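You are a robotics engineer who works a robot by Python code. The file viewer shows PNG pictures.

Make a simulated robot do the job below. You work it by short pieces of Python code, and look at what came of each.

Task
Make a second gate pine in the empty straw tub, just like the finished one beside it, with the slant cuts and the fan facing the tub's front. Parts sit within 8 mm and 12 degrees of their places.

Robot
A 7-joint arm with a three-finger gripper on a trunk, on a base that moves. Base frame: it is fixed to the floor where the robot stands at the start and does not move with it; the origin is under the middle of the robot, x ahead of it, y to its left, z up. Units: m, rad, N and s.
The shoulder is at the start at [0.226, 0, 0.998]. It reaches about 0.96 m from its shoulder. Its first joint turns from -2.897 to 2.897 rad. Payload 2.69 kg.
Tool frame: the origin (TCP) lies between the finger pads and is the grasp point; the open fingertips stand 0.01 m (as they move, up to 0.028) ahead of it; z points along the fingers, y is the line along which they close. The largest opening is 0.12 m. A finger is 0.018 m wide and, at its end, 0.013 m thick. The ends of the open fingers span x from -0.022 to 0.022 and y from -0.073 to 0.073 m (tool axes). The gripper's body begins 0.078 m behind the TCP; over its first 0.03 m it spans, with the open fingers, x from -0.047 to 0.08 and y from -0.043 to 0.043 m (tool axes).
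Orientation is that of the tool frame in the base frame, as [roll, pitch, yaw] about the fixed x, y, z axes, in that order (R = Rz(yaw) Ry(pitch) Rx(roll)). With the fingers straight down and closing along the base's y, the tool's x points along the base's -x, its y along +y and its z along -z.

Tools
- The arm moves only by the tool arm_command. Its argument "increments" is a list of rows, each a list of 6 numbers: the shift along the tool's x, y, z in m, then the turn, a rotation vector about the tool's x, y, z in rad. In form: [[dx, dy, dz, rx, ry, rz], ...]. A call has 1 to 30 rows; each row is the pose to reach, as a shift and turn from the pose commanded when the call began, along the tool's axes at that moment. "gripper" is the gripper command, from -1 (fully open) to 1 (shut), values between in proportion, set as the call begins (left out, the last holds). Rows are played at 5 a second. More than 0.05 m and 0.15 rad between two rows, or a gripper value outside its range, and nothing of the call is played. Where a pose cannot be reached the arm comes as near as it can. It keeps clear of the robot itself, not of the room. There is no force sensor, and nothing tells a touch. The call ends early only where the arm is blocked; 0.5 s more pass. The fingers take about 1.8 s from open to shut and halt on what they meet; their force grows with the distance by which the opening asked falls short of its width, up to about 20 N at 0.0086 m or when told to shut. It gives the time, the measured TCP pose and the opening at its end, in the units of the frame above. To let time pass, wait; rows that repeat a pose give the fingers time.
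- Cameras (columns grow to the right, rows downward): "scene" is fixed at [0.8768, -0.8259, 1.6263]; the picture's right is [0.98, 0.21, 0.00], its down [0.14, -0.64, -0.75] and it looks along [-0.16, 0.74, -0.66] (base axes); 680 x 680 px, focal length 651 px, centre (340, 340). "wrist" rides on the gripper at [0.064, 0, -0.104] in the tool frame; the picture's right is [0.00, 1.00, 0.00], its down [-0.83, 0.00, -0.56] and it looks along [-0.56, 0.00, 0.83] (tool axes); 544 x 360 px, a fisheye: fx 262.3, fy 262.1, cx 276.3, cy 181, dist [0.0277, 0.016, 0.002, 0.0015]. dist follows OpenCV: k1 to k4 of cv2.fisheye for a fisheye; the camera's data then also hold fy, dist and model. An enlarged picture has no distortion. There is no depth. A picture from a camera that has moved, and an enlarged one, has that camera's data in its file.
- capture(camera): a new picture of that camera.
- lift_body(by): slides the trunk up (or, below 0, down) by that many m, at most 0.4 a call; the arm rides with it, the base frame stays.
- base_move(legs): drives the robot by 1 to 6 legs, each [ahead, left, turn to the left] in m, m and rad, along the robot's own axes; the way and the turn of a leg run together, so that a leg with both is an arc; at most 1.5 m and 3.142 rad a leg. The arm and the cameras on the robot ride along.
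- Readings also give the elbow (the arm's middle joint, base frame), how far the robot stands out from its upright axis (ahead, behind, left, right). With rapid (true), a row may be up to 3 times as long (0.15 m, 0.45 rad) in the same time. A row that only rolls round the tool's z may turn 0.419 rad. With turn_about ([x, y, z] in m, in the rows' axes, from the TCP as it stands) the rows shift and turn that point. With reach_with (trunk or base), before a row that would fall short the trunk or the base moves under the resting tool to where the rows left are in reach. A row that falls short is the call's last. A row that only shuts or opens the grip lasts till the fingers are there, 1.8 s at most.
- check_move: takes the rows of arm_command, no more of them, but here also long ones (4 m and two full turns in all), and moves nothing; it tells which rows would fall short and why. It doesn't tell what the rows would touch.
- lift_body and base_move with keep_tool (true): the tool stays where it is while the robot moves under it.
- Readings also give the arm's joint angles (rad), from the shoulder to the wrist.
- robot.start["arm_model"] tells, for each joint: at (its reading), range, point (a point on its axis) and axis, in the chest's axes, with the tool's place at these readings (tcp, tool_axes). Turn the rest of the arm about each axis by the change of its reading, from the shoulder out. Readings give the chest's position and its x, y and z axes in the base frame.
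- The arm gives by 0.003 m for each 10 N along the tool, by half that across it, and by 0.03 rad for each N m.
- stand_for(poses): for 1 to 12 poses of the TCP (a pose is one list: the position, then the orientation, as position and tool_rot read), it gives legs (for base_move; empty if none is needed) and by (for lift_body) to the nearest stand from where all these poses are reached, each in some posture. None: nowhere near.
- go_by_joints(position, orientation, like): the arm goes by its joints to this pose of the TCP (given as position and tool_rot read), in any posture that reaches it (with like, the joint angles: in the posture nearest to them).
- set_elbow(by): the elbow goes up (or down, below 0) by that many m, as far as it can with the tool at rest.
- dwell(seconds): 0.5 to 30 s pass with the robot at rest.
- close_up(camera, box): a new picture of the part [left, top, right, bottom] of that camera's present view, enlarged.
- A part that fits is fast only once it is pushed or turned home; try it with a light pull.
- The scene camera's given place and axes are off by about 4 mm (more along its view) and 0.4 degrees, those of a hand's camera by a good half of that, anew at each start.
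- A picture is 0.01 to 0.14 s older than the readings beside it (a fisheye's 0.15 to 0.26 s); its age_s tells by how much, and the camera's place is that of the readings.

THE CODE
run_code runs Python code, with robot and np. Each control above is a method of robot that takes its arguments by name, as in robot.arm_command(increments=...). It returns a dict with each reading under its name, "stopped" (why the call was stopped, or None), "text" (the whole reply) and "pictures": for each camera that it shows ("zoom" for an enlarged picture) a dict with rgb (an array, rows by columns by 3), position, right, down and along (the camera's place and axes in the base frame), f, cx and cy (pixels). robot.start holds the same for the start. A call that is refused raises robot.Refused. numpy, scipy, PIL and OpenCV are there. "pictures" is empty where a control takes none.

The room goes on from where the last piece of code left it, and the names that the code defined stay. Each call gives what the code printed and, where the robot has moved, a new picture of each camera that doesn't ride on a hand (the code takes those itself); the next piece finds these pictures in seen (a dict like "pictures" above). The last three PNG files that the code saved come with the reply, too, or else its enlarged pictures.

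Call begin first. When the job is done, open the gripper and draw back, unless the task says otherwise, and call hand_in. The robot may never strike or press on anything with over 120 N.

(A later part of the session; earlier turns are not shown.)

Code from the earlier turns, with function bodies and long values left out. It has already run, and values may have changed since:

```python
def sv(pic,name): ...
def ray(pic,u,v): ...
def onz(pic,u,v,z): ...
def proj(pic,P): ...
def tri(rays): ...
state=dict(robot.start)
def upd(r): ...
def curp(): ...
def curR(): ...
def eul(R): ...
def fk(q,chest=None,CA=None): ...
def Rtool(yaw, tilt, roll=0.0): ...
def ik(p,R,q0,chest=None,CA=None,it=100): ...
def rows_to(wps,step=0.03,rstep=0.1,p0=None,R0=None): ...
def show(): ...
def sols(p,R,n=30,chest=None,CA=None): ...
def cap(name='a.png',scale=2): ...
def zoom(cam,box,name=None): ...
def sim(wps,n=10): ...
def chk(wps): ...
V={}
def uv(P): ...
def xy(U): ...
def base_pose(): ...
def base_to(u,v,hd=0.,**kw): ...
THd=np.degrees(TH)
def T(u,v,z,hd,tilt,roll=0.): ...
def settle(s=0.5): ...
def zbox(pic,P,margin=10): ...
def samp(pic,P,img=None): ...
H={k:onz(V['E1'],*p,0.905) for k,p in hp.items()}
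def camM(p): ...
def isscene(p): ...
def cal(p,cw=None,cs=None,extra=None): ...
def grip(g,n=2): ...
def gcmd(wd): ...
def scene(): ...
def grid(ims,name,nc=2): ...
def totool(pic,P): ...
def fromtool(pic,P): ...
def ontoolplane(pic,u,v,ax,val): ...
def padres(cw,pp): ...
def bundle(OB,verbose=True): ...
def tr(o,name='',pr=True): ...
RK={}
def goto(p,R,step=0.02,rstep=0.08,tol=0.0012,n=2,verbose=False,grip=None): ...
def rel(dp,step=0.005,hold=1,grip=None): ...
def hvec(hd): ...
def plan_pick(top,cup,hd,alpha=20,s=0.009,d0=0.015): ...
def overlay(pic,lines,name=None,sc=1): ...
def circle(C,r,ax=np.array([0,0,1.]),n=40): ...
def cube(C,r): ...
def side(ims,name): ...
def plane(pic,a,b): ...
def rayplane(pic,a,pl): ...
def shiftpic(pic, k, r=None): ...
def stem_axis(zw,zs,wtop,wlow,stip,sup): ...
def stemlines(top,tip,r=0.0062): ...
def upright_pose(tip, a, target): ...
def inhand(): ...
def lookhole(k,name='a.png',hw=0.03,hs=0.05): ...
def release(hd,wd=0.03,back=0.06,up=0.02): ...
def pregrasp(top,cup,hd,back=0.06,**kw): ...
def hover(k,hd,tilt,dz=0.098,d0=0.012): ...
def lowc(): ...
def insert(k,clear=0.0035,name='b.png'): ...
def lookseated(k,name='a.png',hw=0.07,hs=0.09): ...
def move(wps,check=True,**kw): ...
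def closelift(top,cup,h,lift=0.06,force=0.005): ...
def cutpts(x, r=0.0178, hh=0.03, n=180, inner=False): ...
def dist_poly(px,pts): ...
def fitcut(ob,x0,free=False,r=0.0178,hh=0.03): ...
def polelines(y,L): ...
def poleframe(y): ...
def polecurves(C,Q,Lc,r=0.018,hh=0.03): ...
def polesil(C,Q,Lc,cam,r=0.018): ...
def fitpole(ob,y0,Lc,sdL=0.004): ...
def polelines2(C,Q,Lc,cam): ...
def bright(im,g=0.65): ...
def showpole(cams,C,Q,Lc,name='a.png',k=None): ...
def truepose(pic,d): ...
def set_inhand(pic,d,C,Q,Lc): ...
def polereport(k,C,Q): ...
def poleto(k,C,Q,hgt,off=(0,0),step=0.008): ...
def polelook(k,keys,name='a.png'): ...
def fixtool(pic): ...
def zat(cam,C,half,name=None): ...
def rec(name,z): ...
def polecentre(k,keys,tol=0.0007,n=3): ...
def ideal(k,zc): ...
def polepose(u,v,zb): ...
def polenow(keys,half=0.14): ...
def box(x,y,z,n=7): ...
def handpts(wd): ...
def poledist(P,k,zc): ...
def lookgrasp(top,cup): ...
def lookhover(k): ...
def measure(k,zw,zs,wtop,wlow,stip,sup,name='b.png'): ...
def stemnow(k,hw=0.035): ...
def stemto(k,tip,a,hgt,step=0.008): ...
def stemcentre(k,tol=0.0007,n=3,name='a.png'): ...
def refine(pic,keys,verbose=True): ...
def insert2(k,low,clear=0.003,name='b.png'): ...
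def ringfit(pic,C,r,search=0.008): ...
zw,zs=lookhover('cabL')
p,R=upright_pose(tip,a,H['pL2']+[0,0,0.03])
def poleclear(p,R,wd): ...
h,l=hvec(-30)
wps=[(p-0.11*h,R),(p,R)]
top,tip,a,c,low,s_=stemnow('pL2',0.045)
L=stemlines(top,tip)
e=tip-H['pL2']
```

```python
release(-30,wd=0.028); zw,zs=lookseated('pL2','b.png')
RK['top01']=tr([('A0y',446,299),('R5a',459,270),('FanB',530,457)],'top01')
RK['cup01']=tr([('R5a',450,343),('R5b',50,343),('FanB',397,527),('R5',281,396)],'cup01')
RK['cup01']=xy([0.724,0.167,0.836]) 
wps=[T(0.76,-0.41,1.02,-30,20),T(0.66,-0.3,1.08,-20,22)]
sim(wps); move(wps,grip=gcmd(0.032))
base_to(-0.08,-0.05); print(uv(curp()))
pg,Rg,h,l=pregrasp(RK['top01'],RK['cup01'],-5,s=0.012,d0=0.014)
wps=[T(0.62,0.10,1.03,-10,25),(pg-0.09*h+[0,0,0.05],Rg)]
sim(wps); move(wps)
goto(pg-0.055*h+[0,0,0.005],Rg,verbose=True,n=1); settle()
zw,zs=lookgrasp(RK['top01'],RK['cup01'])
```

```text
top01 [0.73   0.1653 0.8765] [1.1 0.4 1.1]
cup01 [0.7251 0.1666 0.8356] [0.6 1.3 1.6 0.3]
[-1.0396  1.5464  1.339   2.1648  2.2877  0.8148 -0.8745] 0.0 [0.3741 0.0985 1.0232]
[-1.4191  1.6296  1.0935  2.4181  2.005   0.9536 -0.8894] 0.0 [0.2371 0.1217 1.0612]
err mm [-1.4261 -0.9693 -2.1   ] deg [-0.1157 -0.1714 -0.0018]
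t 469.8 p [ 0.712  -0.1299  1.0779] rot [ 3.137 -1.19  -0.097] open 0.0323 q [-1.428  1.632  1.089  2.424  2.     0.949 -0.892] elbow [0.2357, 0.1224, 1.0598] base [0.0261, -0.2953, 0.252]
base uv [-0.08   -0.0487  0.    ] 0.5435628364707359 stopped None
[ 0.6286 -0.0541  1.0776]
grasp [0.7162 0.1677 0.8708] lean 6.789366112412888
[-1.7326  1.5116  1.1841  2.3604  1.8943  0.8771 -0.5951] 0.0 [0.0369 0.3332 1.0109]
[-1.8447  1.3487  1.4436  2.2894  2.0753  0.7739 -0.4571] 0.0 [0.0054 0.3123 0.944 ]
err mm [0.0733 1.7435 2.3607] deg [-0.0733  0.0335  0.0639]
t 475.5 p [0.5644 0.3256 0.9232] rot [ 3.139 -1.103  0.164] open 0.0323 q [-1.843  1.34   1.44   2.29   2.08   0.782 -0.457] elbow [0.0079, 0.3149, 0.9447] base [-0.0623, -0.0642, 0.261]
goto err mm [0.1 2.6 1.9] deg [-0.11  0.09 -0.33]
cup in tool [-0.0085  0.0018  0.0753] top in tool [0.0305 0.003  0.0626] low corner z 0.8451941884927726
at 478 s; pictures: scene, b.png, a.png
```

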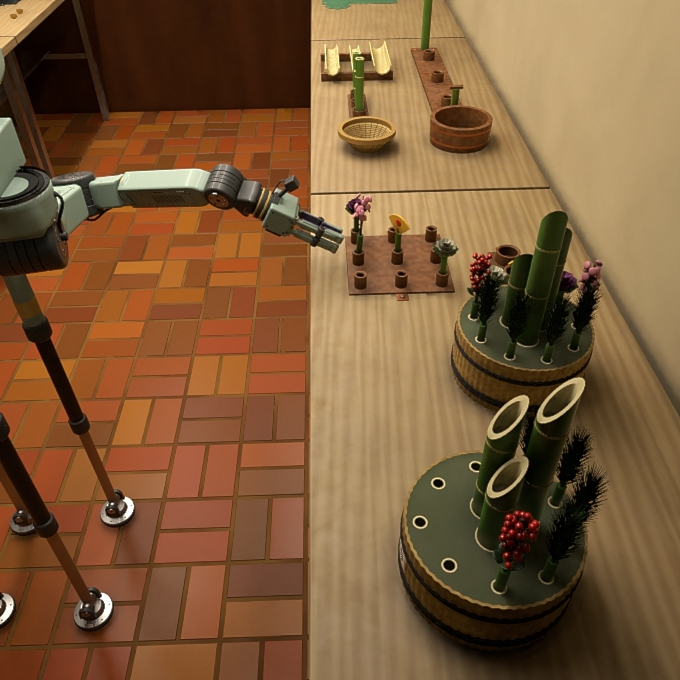

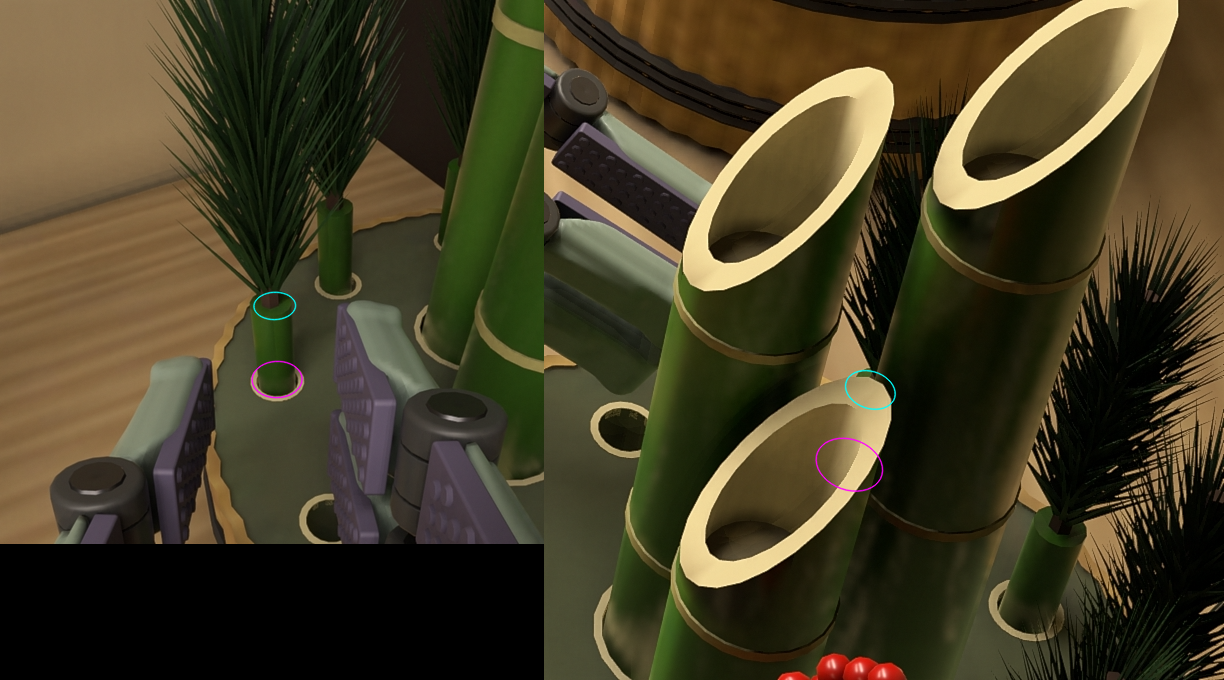

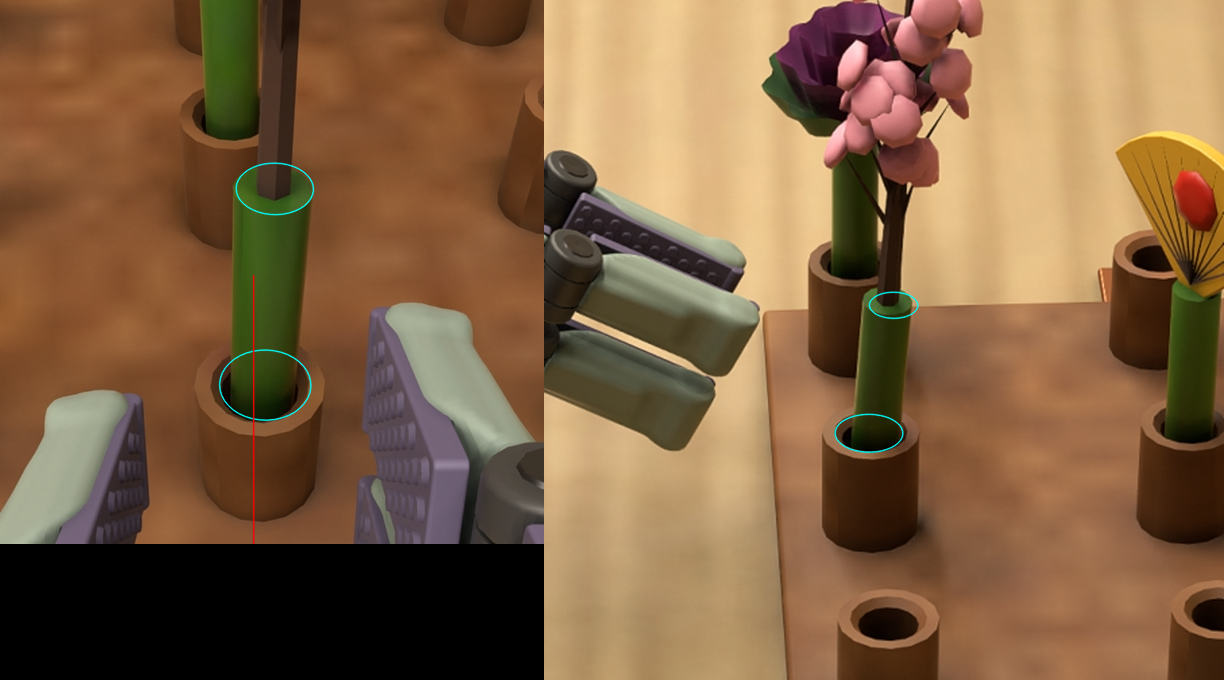

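```python
V['t1'],V['t2']=zw,zs
RK['top01']=tr([('t1',273,190),('t2',343,303),('FanB',530,457)],'top01')
RK['cup01']=tr([('t1',260,383),('t2',326,434)],'cup01')
pg,Rg,h,l=pregrasp(RK['top01'],RK['cup01'],-5,s=0.0125,d0=0.014)
goto(pg,Rg,step=0.01,verbose=True,n=1); settle()
zw,zs=lookgrasp(RK['top01'],RK['cup01'])
```

```text
top01 [0.7294 0.1651 0.8767] [0.5 1.1 1.4]
cup01 [0.7246 0.1678 0.8353] [0.2 0.2]
grasp [0.7159 0.1686 0.8702] lean 5.2830535692958485
goto err mm [-0.7 -0.3  1.3] deg [ 0.5   0.06 -0.28]
cup in tool [-0.0283  0.0008  0.023 ] top in tool [0.0114 0.0027 0.0099] low corner z 0.8388133154927286
at 481 s; pictures: scene, a.png
```

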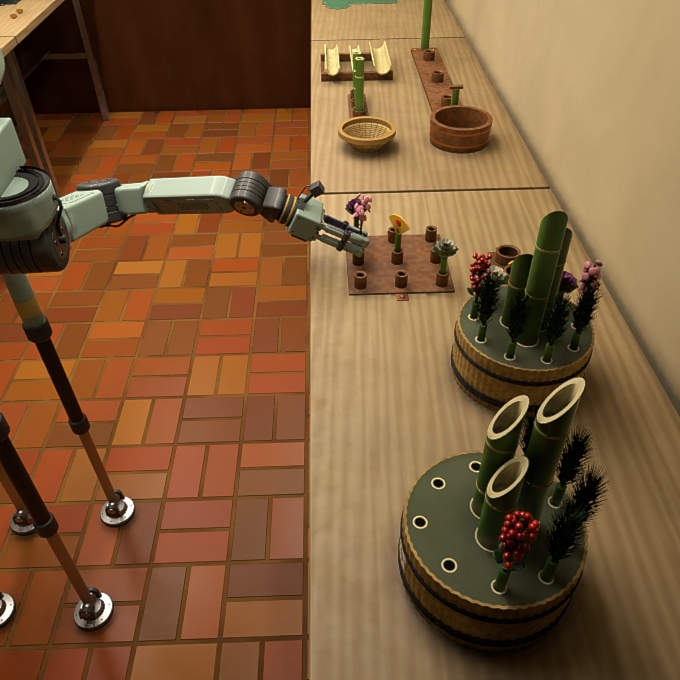

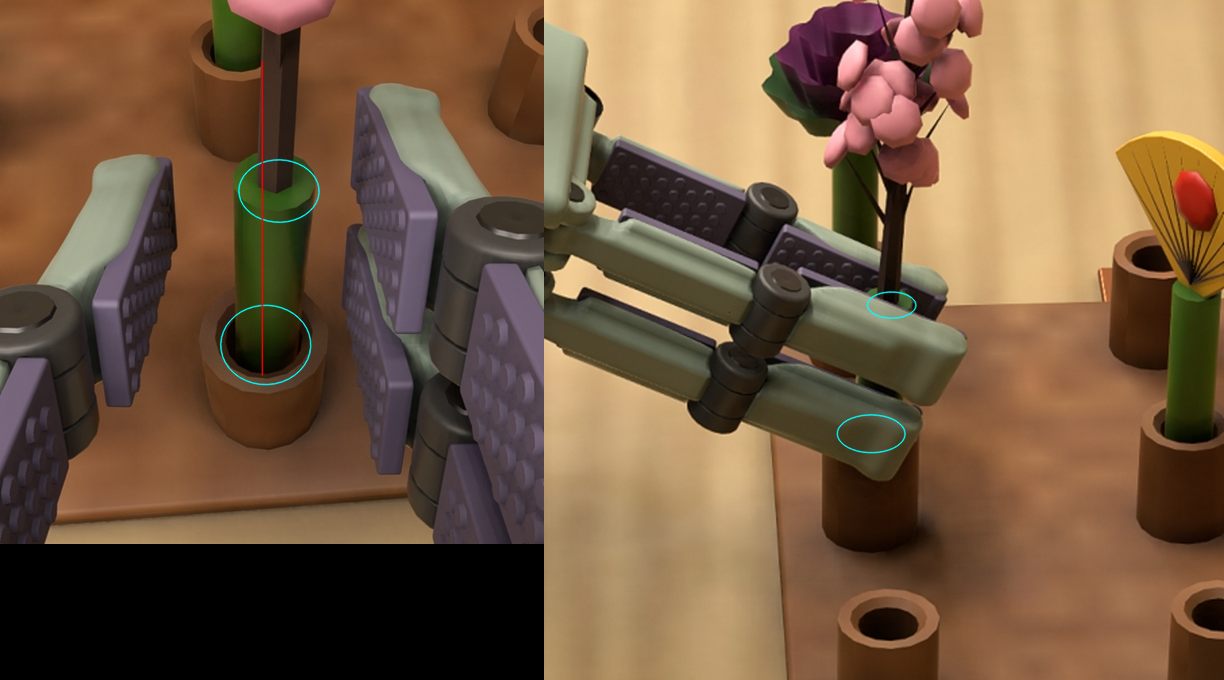

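```python
zw,zs=closelift(RK['top01'],RK['cup01'],h)
import shutil; shutil.copy('a.png','c.png')
assert 0.012<state['opening']<0.0148
wps=[(curp()-0.06*h+[0,0,0.05],curR()),T(0.65,0.05,1.07,-15,20)]
sim(wps); move(wps,step=0.025)
base_to(-0.05,-0.30)
wps=[T(0.72,-0.45,1.04,-20,19),hover('cabL',-20,19)]
sim(wps); move(wps,step=0.025); settle(); print(state['opening'])
zw,zs=lookhover('cabL')
```

```text
0.0128
0.0128
[-1.7305  1.4078  1.3057  2.2104  1.9925  0.8265 -0.4689] 0.0 [0.0409 0.3312 0.9717]
[-1.5772  1.5064  1.1264  2.3214  1.9452  0.8704 -0.6358] 0.0 [0.0911 0.3474 1.013 ]
err mm [ 3.4259 -0.6221 -1.4   ] deg [ 0.0148  0.2135 -0.0275]
t 489.8 p [0.6213 0.2073 1.0686] rot [-3.141 -1.218 -0.015] open 0.0128 q [-1.566  1.511  1.126  2.313  1.948  0.873 -0.637] elbow [0.0972, 0.3508, 1.0135] base [-0.0623, -0.0642, 0.261]
base uv [-0.051 -0.305  0.   ] 0.4073757845981695 stopped None
[-0.9274  1.5903  1.2755  2.3078  2.4576  1.1642 -1.1795] 0.0 [0.4123 0.0692 1.0362]
[-0.7652  1.5569  1.3761  2.1222  2.5789  1.1136 -1.1892] 0.0 [0.4627 0.0378 1.0208]
err mm [ 1.2364 -0.1787  0.8976] deg [-0.0214 -0.1024  0.0956]
t 496.2 p [ 0.8747 -0.2861  1.0103] rot [ 3.141 -1.241 -0.099] open 0.0128 q [-0.766  1.531  1.372  2.126  2.595  1.121 -1.175] elbow [0.461, 0.0359, 1.0176] base [0.029, -0.3062, 0.258]
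0.0128
at 497 s; pictures: scene, c.png, a.png
```

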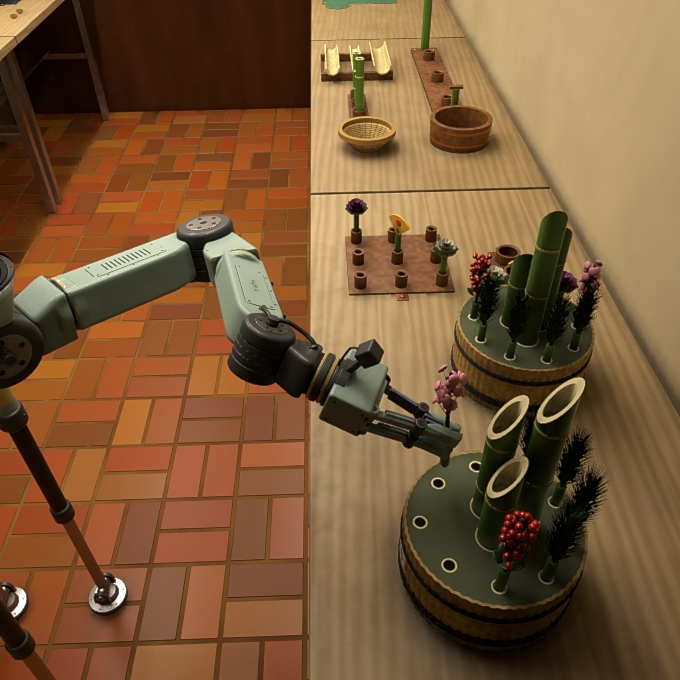

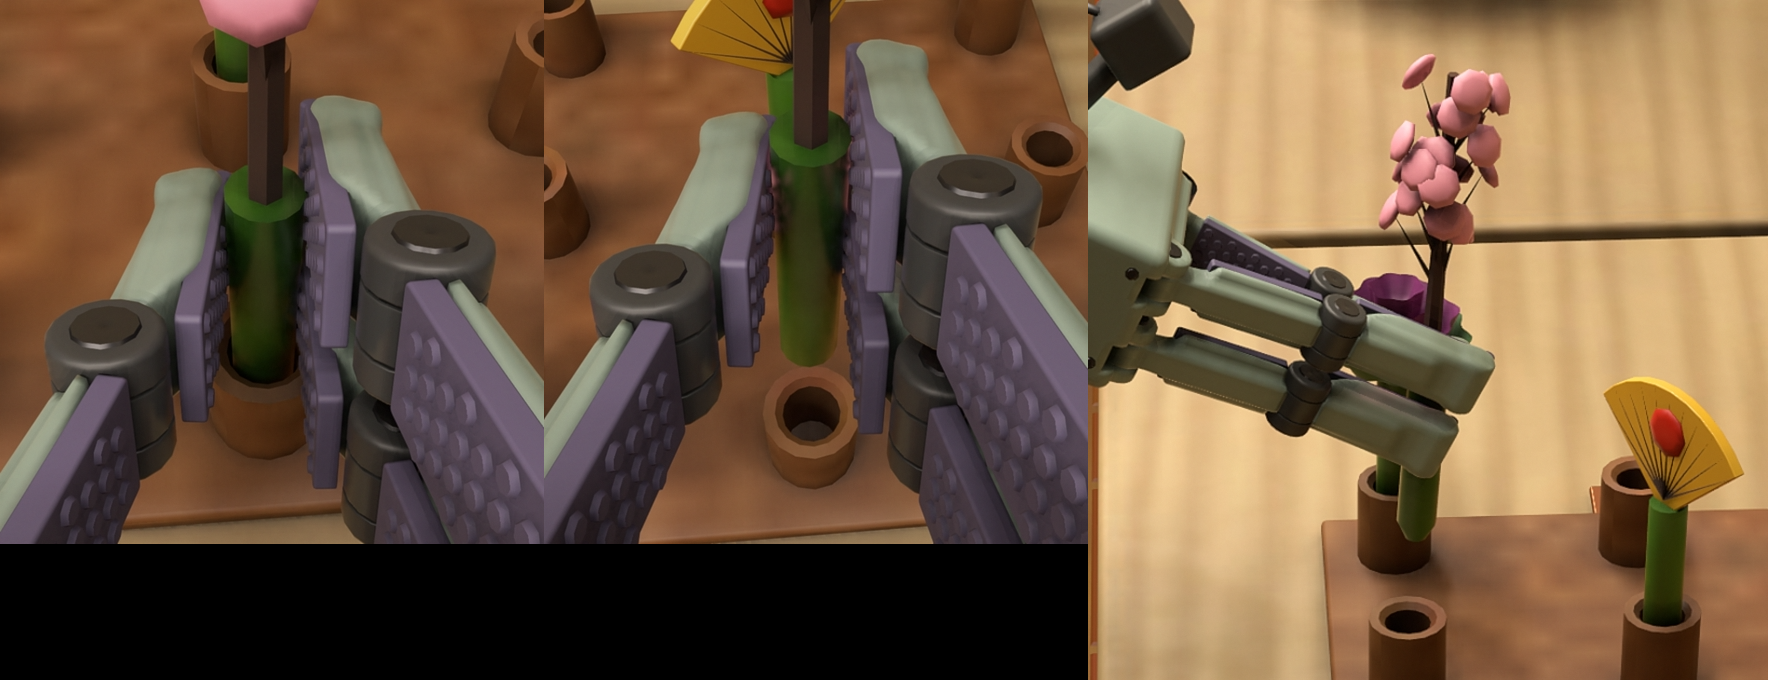

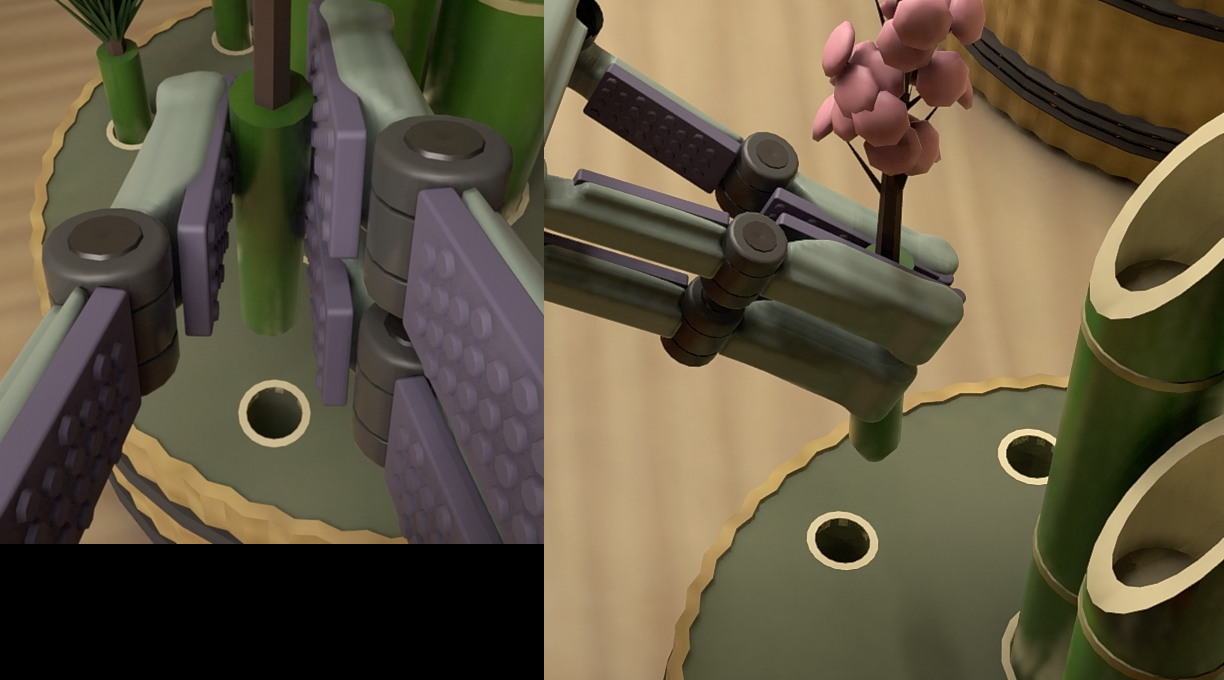

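```python
top,tip,a=measure('cabL',zw,zs,(271,98),(268,312),(330,452),(343,262))
assert a[2]>0.99
p,R=upright_pose(tip,a,H['sideL']+[0,0,0.028])
print(poleclear(p,R,0.03))
h,l=hvec(-20)
wps=[(p-0.06*h,R),(p,R)]
move(wps,step=0.012,verbose=False); settle()
top,tip,a,c,low,s_=stemnow('sideL',0.045)
stemto('sideL',tip,a,0.005); low=stemcentre('sideL')
```

```text
rings ['cabL'] delta [-0.3  0.4 -0.2  0.2  0.1  0. ] cost 0.2
L 0.0717 axis [-3.0323  0.3897] tip-hole [ 4.877  -0.2369 36.6486]
[-0.0535 -0.0009  0.0354] [ 0.013  -0.      0.0088]
[np.float64(54.2), np.float64(12.2), np.float64(42.0)]
rings ['sideL'] delta [-0.5  0.8 -0.3  0.3  0.2  0. ] cost 0.5
tip-hole [-0.8  0.6 28.3] axis [0.2 0. ] finger clearance 60.1
rings ['sideL'] delta [-0.4 -0.4 -0.2 -0.1  0.1 -0. ] cost 0.2
tip-hole [-0.1  0.4  4.4] axis [ 0.1 -0. ] finger clearance 36.2
at 501 s; pictures: scene, b.png, a.png
```

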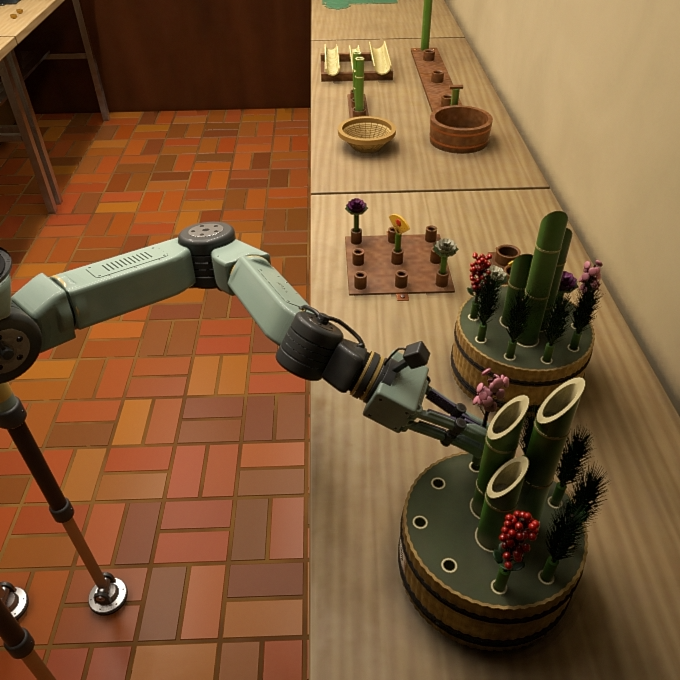

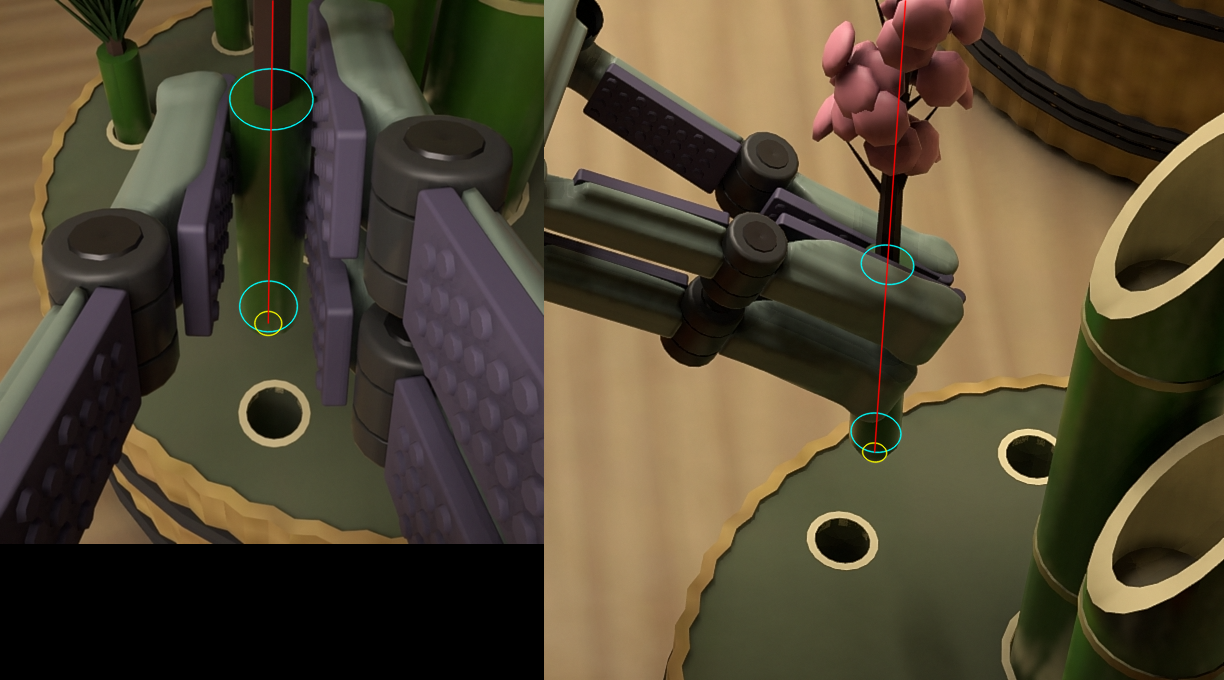

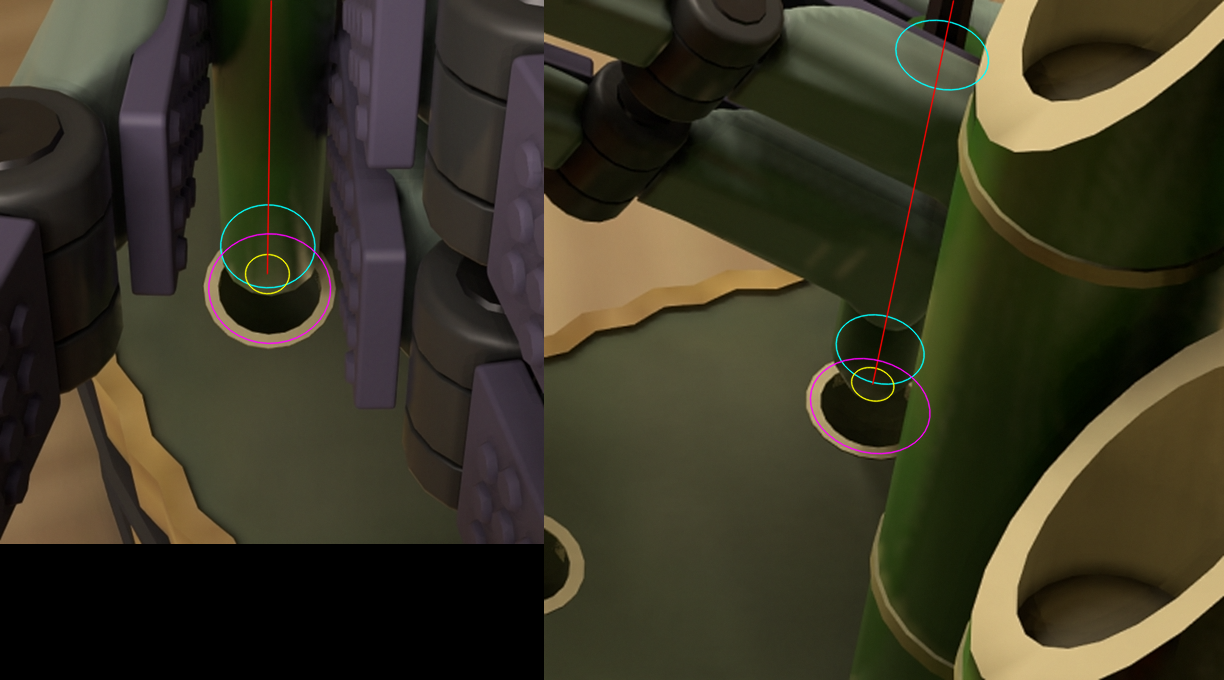

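```python
ok=insert2('sideL',low,name='c.png'); assert ok
release(-20,wd=0.026); zw,zs=lookseated('sideL','b.png')
wps=[T(0.73,-0.42,1.02,-20,20),T(0.66,-0.3,1.08,-20,20)]
move(wps,grip=gcmd(0.032))
base_to(-0.12,0.05); print(uv(curp()))
wps=[T(0.58,0.22,1.0,-10,15),T(0.63,0.27,0.885,-10,5)]
sim(wps); move(wps); settle()
z1=rec('PuA',zat('wrist',xy([0.725,0.253,0.875]),0.055)); z2=rec('PuS',zat('scene',xy([0.725,0.253,0.875]),0.08)); side([z1['rgb'],z2['rgb']],'a.png')
```

```text
opening 0.0128 0.0128
tip-hole [ -0.2381   0.6917 -28.228 ]
err mm [-0.5261 -0.1693 -0.6   ] deg [-0.1441  0.0562  0.0055]
t 510.0 p [ 0.7129 -0.1291  1.0794] rot [ 3.134 -1.221 -0.094] open 0.0316 q [-1.442  1.515  1.122  2.447  2.075  0.953 -0.834] elbow [0.2341, 0.1109, 1.0333] base [0.029, -0.3062, 0.258]
base uv [-0.1205  0.0558  0.    ] 0.2239439482470552 stopped None
[0.5895 0.0596 1.0825]
[-1.8413  1.2652  1.373   2.4129  2.1712  0.7079 -0.5184] 0.0 [-0.0533  0.3977  0.9373]
[-1.8763  1.0653  1.6907  2.1322  2.3143  0.2653 -0.249 ] 0.0 [-0.0467  0.3652  0.861 ]
err mm [ 0.1824  0.4061 -0.4   ] deg [0.116  0.0378 0.1833]
t 516.8 p [0.5447 0.4167 0.8846] rot [-3.118 -1.483  0.053] open 0.0316 q [-1.878  1.051  1.684  2.135  2.302  0.278 -0.227] elbow [-0.0473, 0.3663, 0.8573] base [-0.1303, 0.0244, 0.254]
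at 517 s; pictures: scene, c.png, b.png, a.png
```

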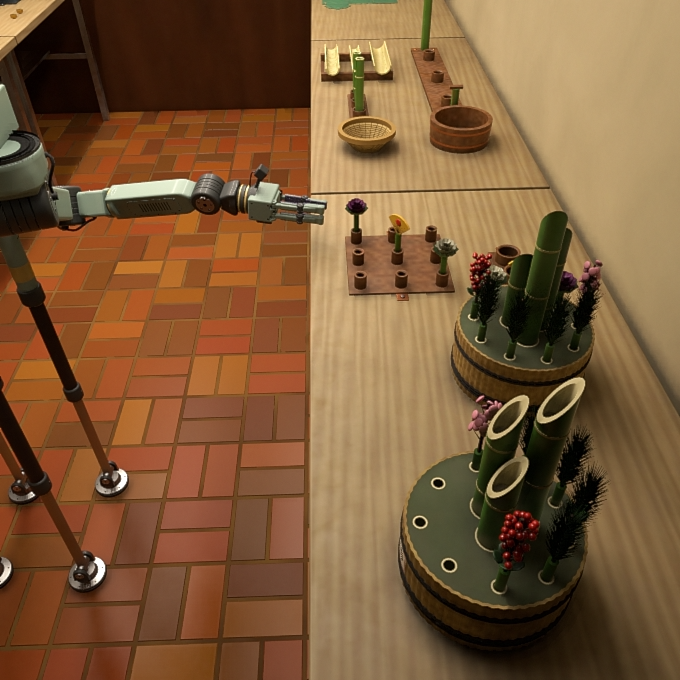

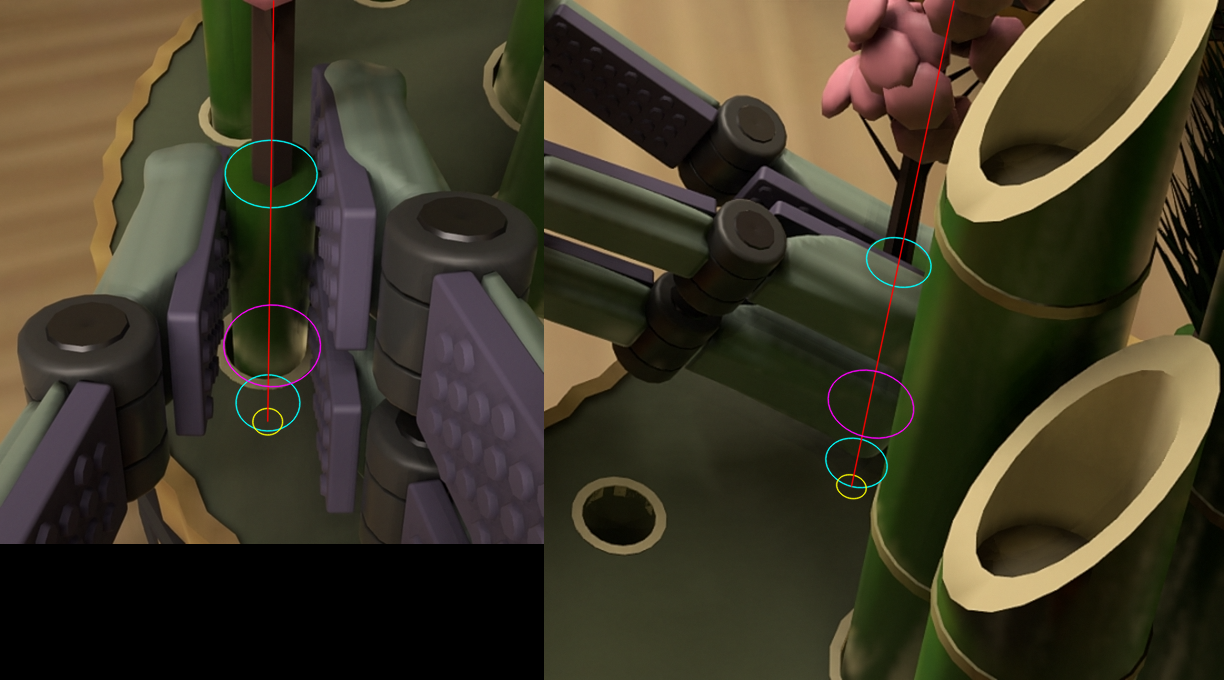

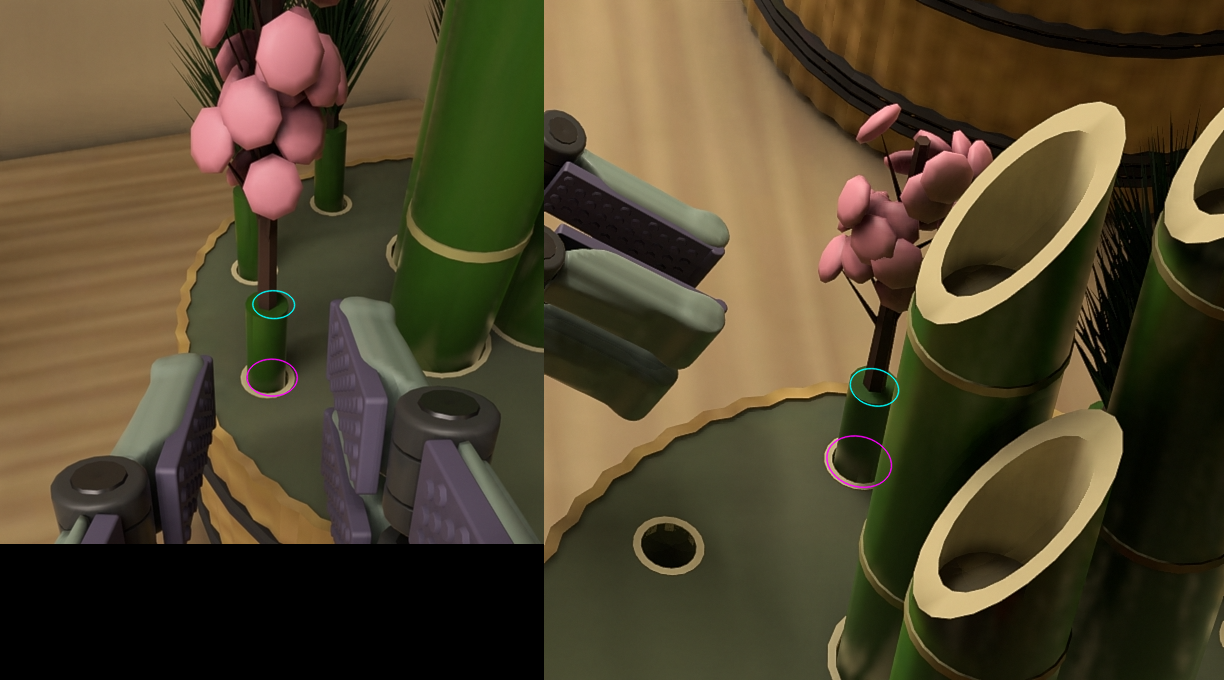

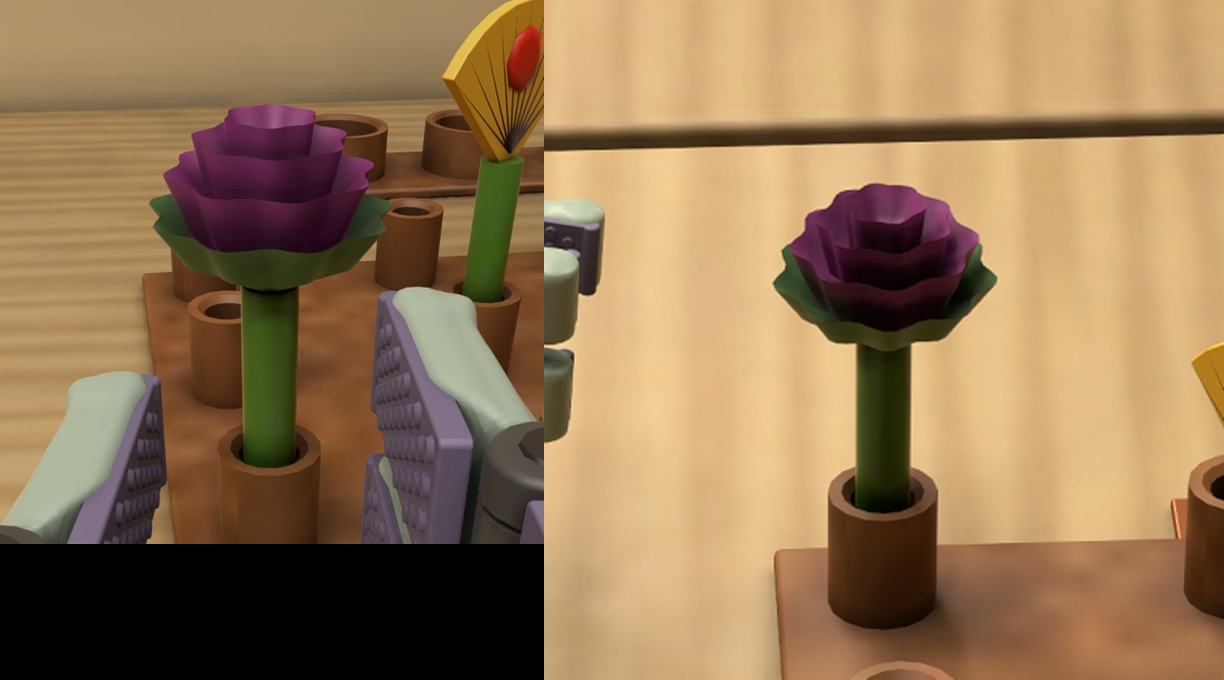

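```python
RK['cup02']=tr([('PuA',269,449),('PuS',339,495)],'cup02')
rim=tr([('PuA',270,210),('PuS',341,283)],'rim centre'); htop=tr([('PuA',270,117),('PuS',343,204)],'head top')
c=cal(V['PuA']); print('rim r',120/c['f']*((rim-c['position'])@c['along']))
ax=(htop-RK['cup02']); ax/=np.linalg.norm(ax); print('axis',np.degrees(uv(ax)))
L=[]
for zz,rr in((0.878,0.0063),(0.882,0.0063),(0.886,0.016),(rim[2],0.026)): L.append((circle(RK['cup02']+ax*(zz-RK['cup02'][2])/ax[2],rr,ax),(0,255,255)))
side([overlay(V['PuA'],L),overlay(V['PuS'],L)],'a.png')
```

```text
cup02 [0.7257 0.2532 0.8348] [0.4 0.4]
rim centre [0.7259 0.2527 0.8924] [1.2 1.2]
head top [0.7259 0.2532 0.9113] [0.2 0.2]
rim r 0.025115831214653658
axis [ 0.1576  0.012  57.2956]
at 517 s; pictures: a.png
```

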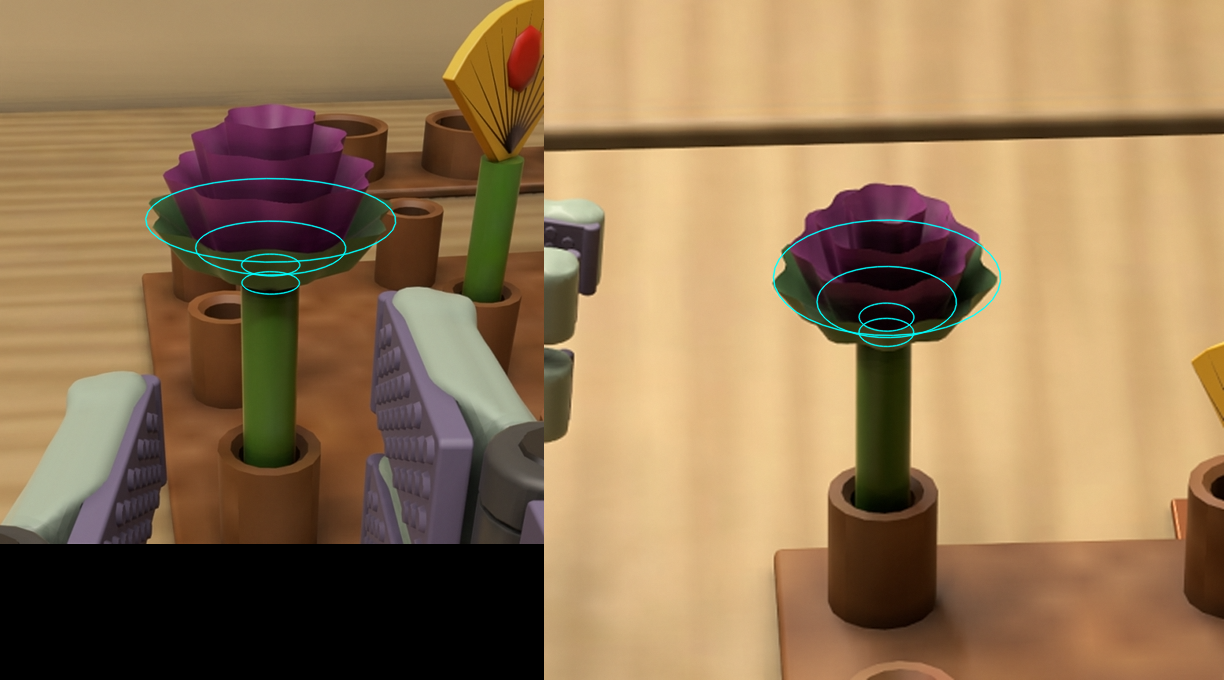

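```python
hd=-10; h,l=hvec(hd); Rg=Rtool(hd+THd,4)
X=RK['cup02'].copy(); X[2]=0.8588; pg=X-0.017*Rg[:,2]
RK['top02']=RK['cup02']+[0,0,0.0432]
grip(gcmd(0.036))
goto(pg-0.05*h,Rg,step=0.012,verbose=True,n=1)
goto(pg,Rg,step=0.008,verbose=True,n=1); settle(); show()
zw,zs=lookgrasp(RK['top02'],RK['cup02'])
```

```text
goto err mm [ 1.8 -1.5  1.3] deg [-0.09  0.05 -0.05]
goto err mm [-1.3 -0.8  2.4] deg [-0.12  0.05  0.01]
t 522.8 p [0.6233 0.4214 0.8621] rot [ 3.118 -1.498  0.097] open 0.0357 q [-1.627  0.949  1.581  1.925  2.393  0.276 -0.227] elbow [0.0368, 0.3704, 0.8278] base [-0.1303, 0.0244, 0.254]
cup in tool [-0.0256 -0.001   0.0198] top in tool [ 0.0175 -0.0008  0.0166] low corner z 0.8378260997270958
at 523 s; pictures: scene, a.png
```

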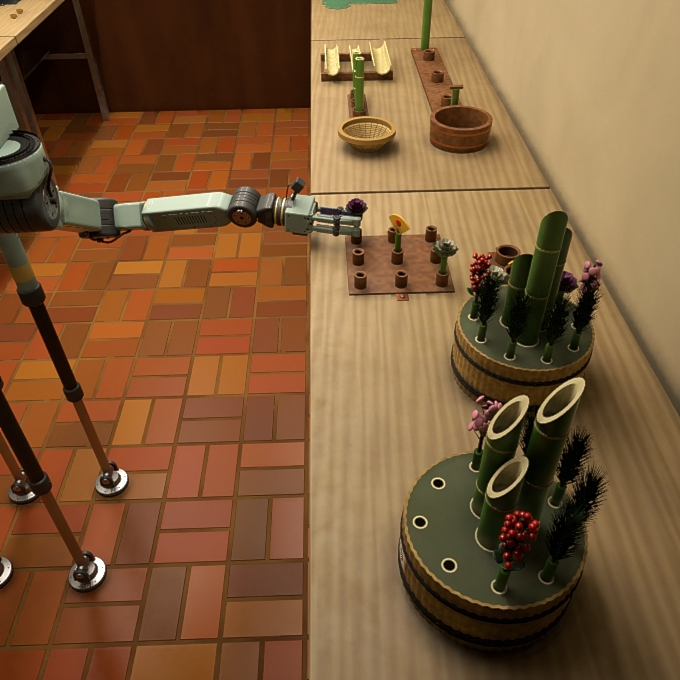

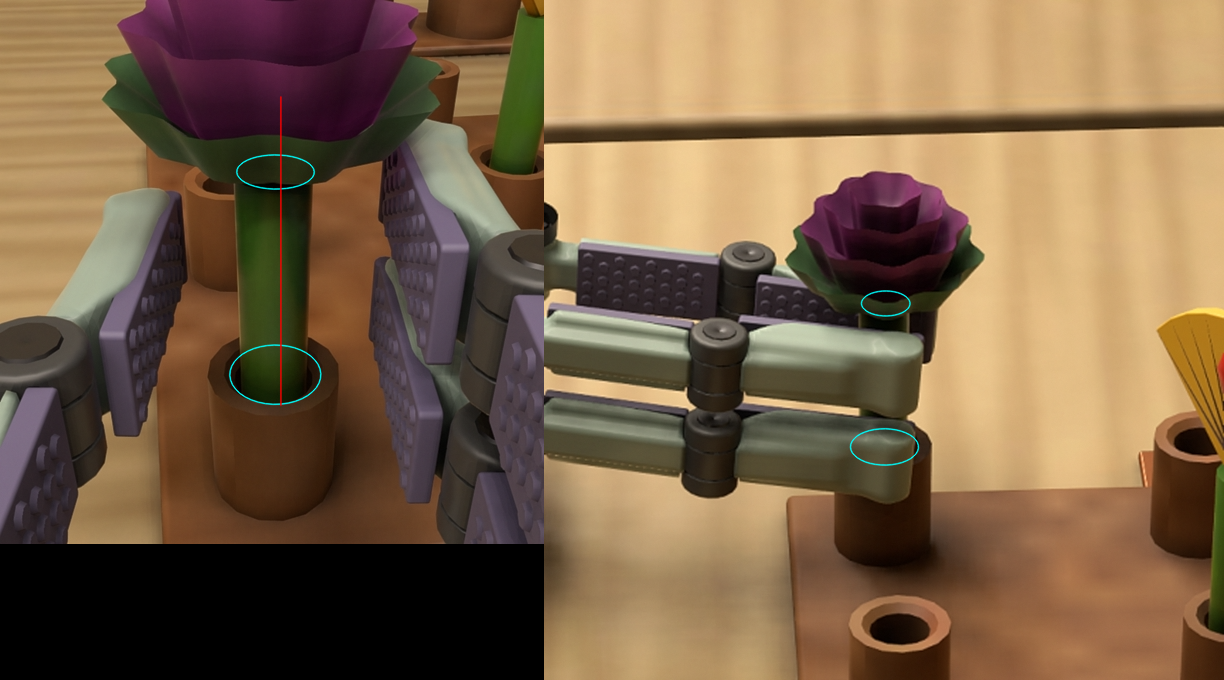

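```python
rel(0.0011*l+0.001*h+[0,0,-0.0022],hold=2); settle()
zw,zs=lookgrasp(RK['top02'],RK['cup02']); shutil.copy('a.png','b.png')
grip(gcmd(0.020),n=2); settle(); print(state['opening'])
grip(gcmd(0.010),n=3); settle(); print(state['opening'])
zw,zs=lookgrasp(RK['top02'],RK['cup02'])
```

```text
cup in tool [-0.0229 -0.0009  0.0179] top in tool [ 0.0202 -0.0008  0.0148] low corner z 0.8350116568864038
0.0203
0.0158
cup in tool [-0.0228 -0.0057  0.0155] top in tool [ 0.0203 -0.0054  0.0123] low corner z 0.8347452997053394
at 527 s; pictures: scene, b.png, a.png
```

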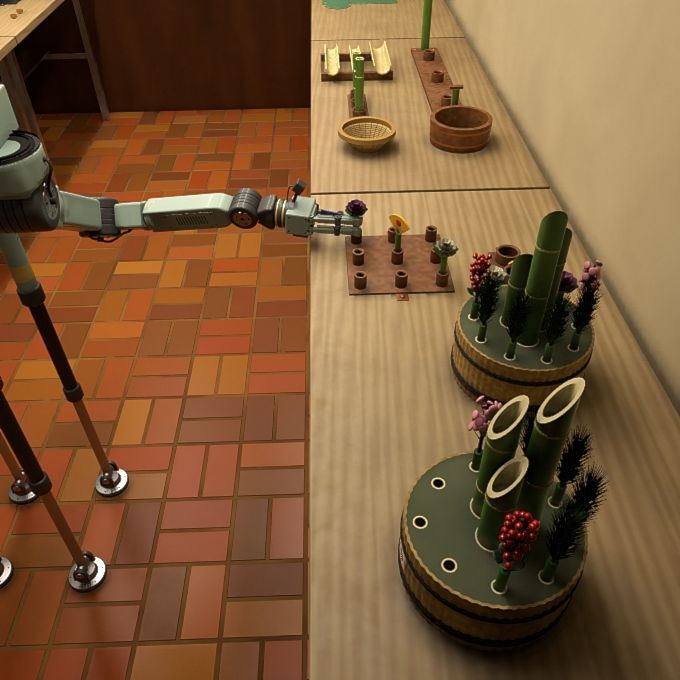

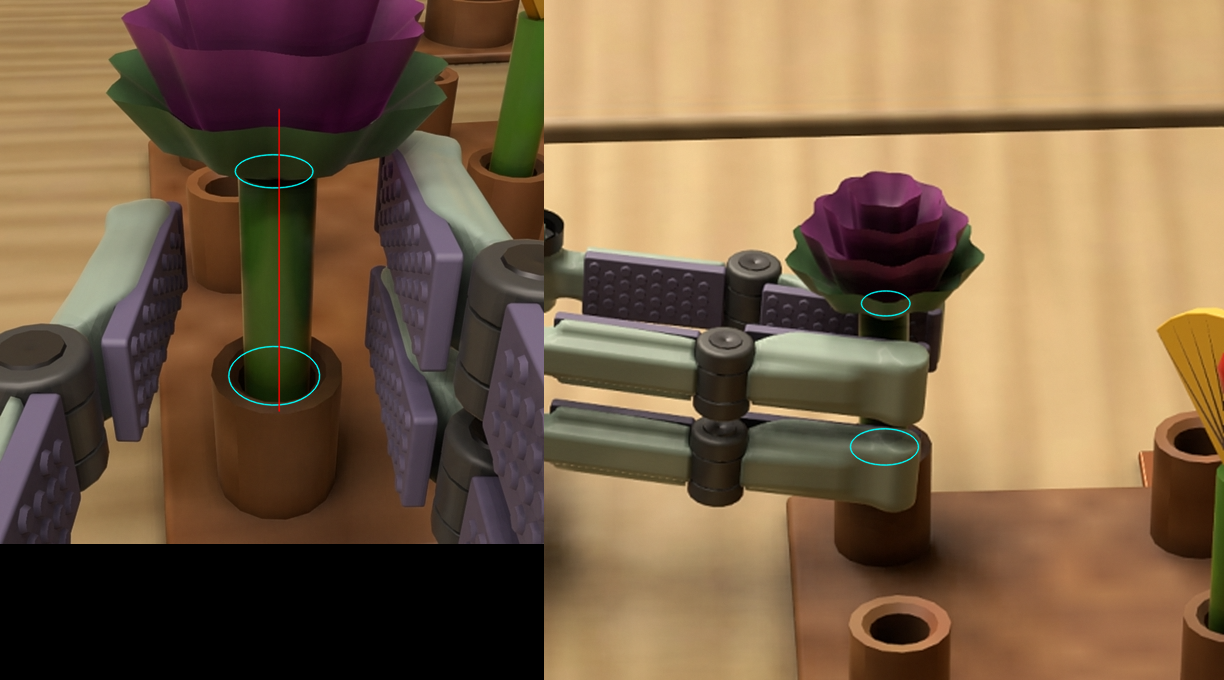

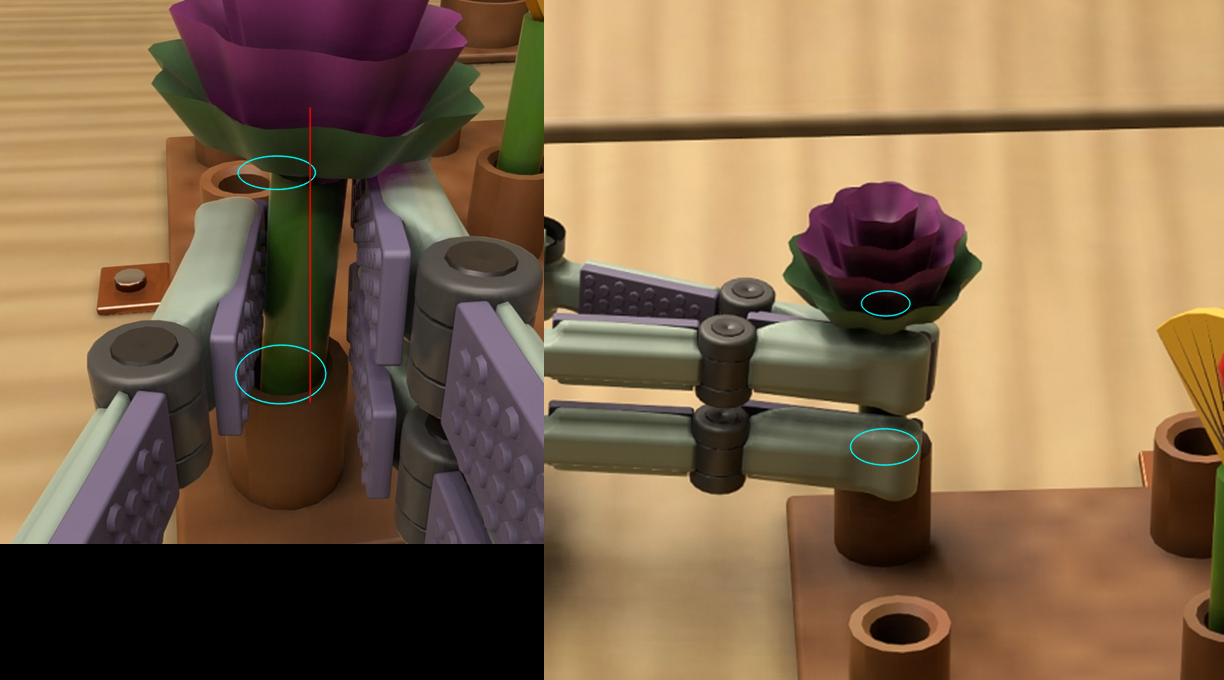

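```python
grip(gcmd(0.032),n=2); settle()
rel([0,0,0.0016],hold=2); settle()
zw,zs=lookgrasp(RK['top02'],RK['cup02'])
```

```text
cup in tool [-0.0231  0.0006  0.0177] top in tool [0.02   0.0005 0.0144] low corner z 0.8351469078753637
at 530 s; pictures: scene, a.png
```

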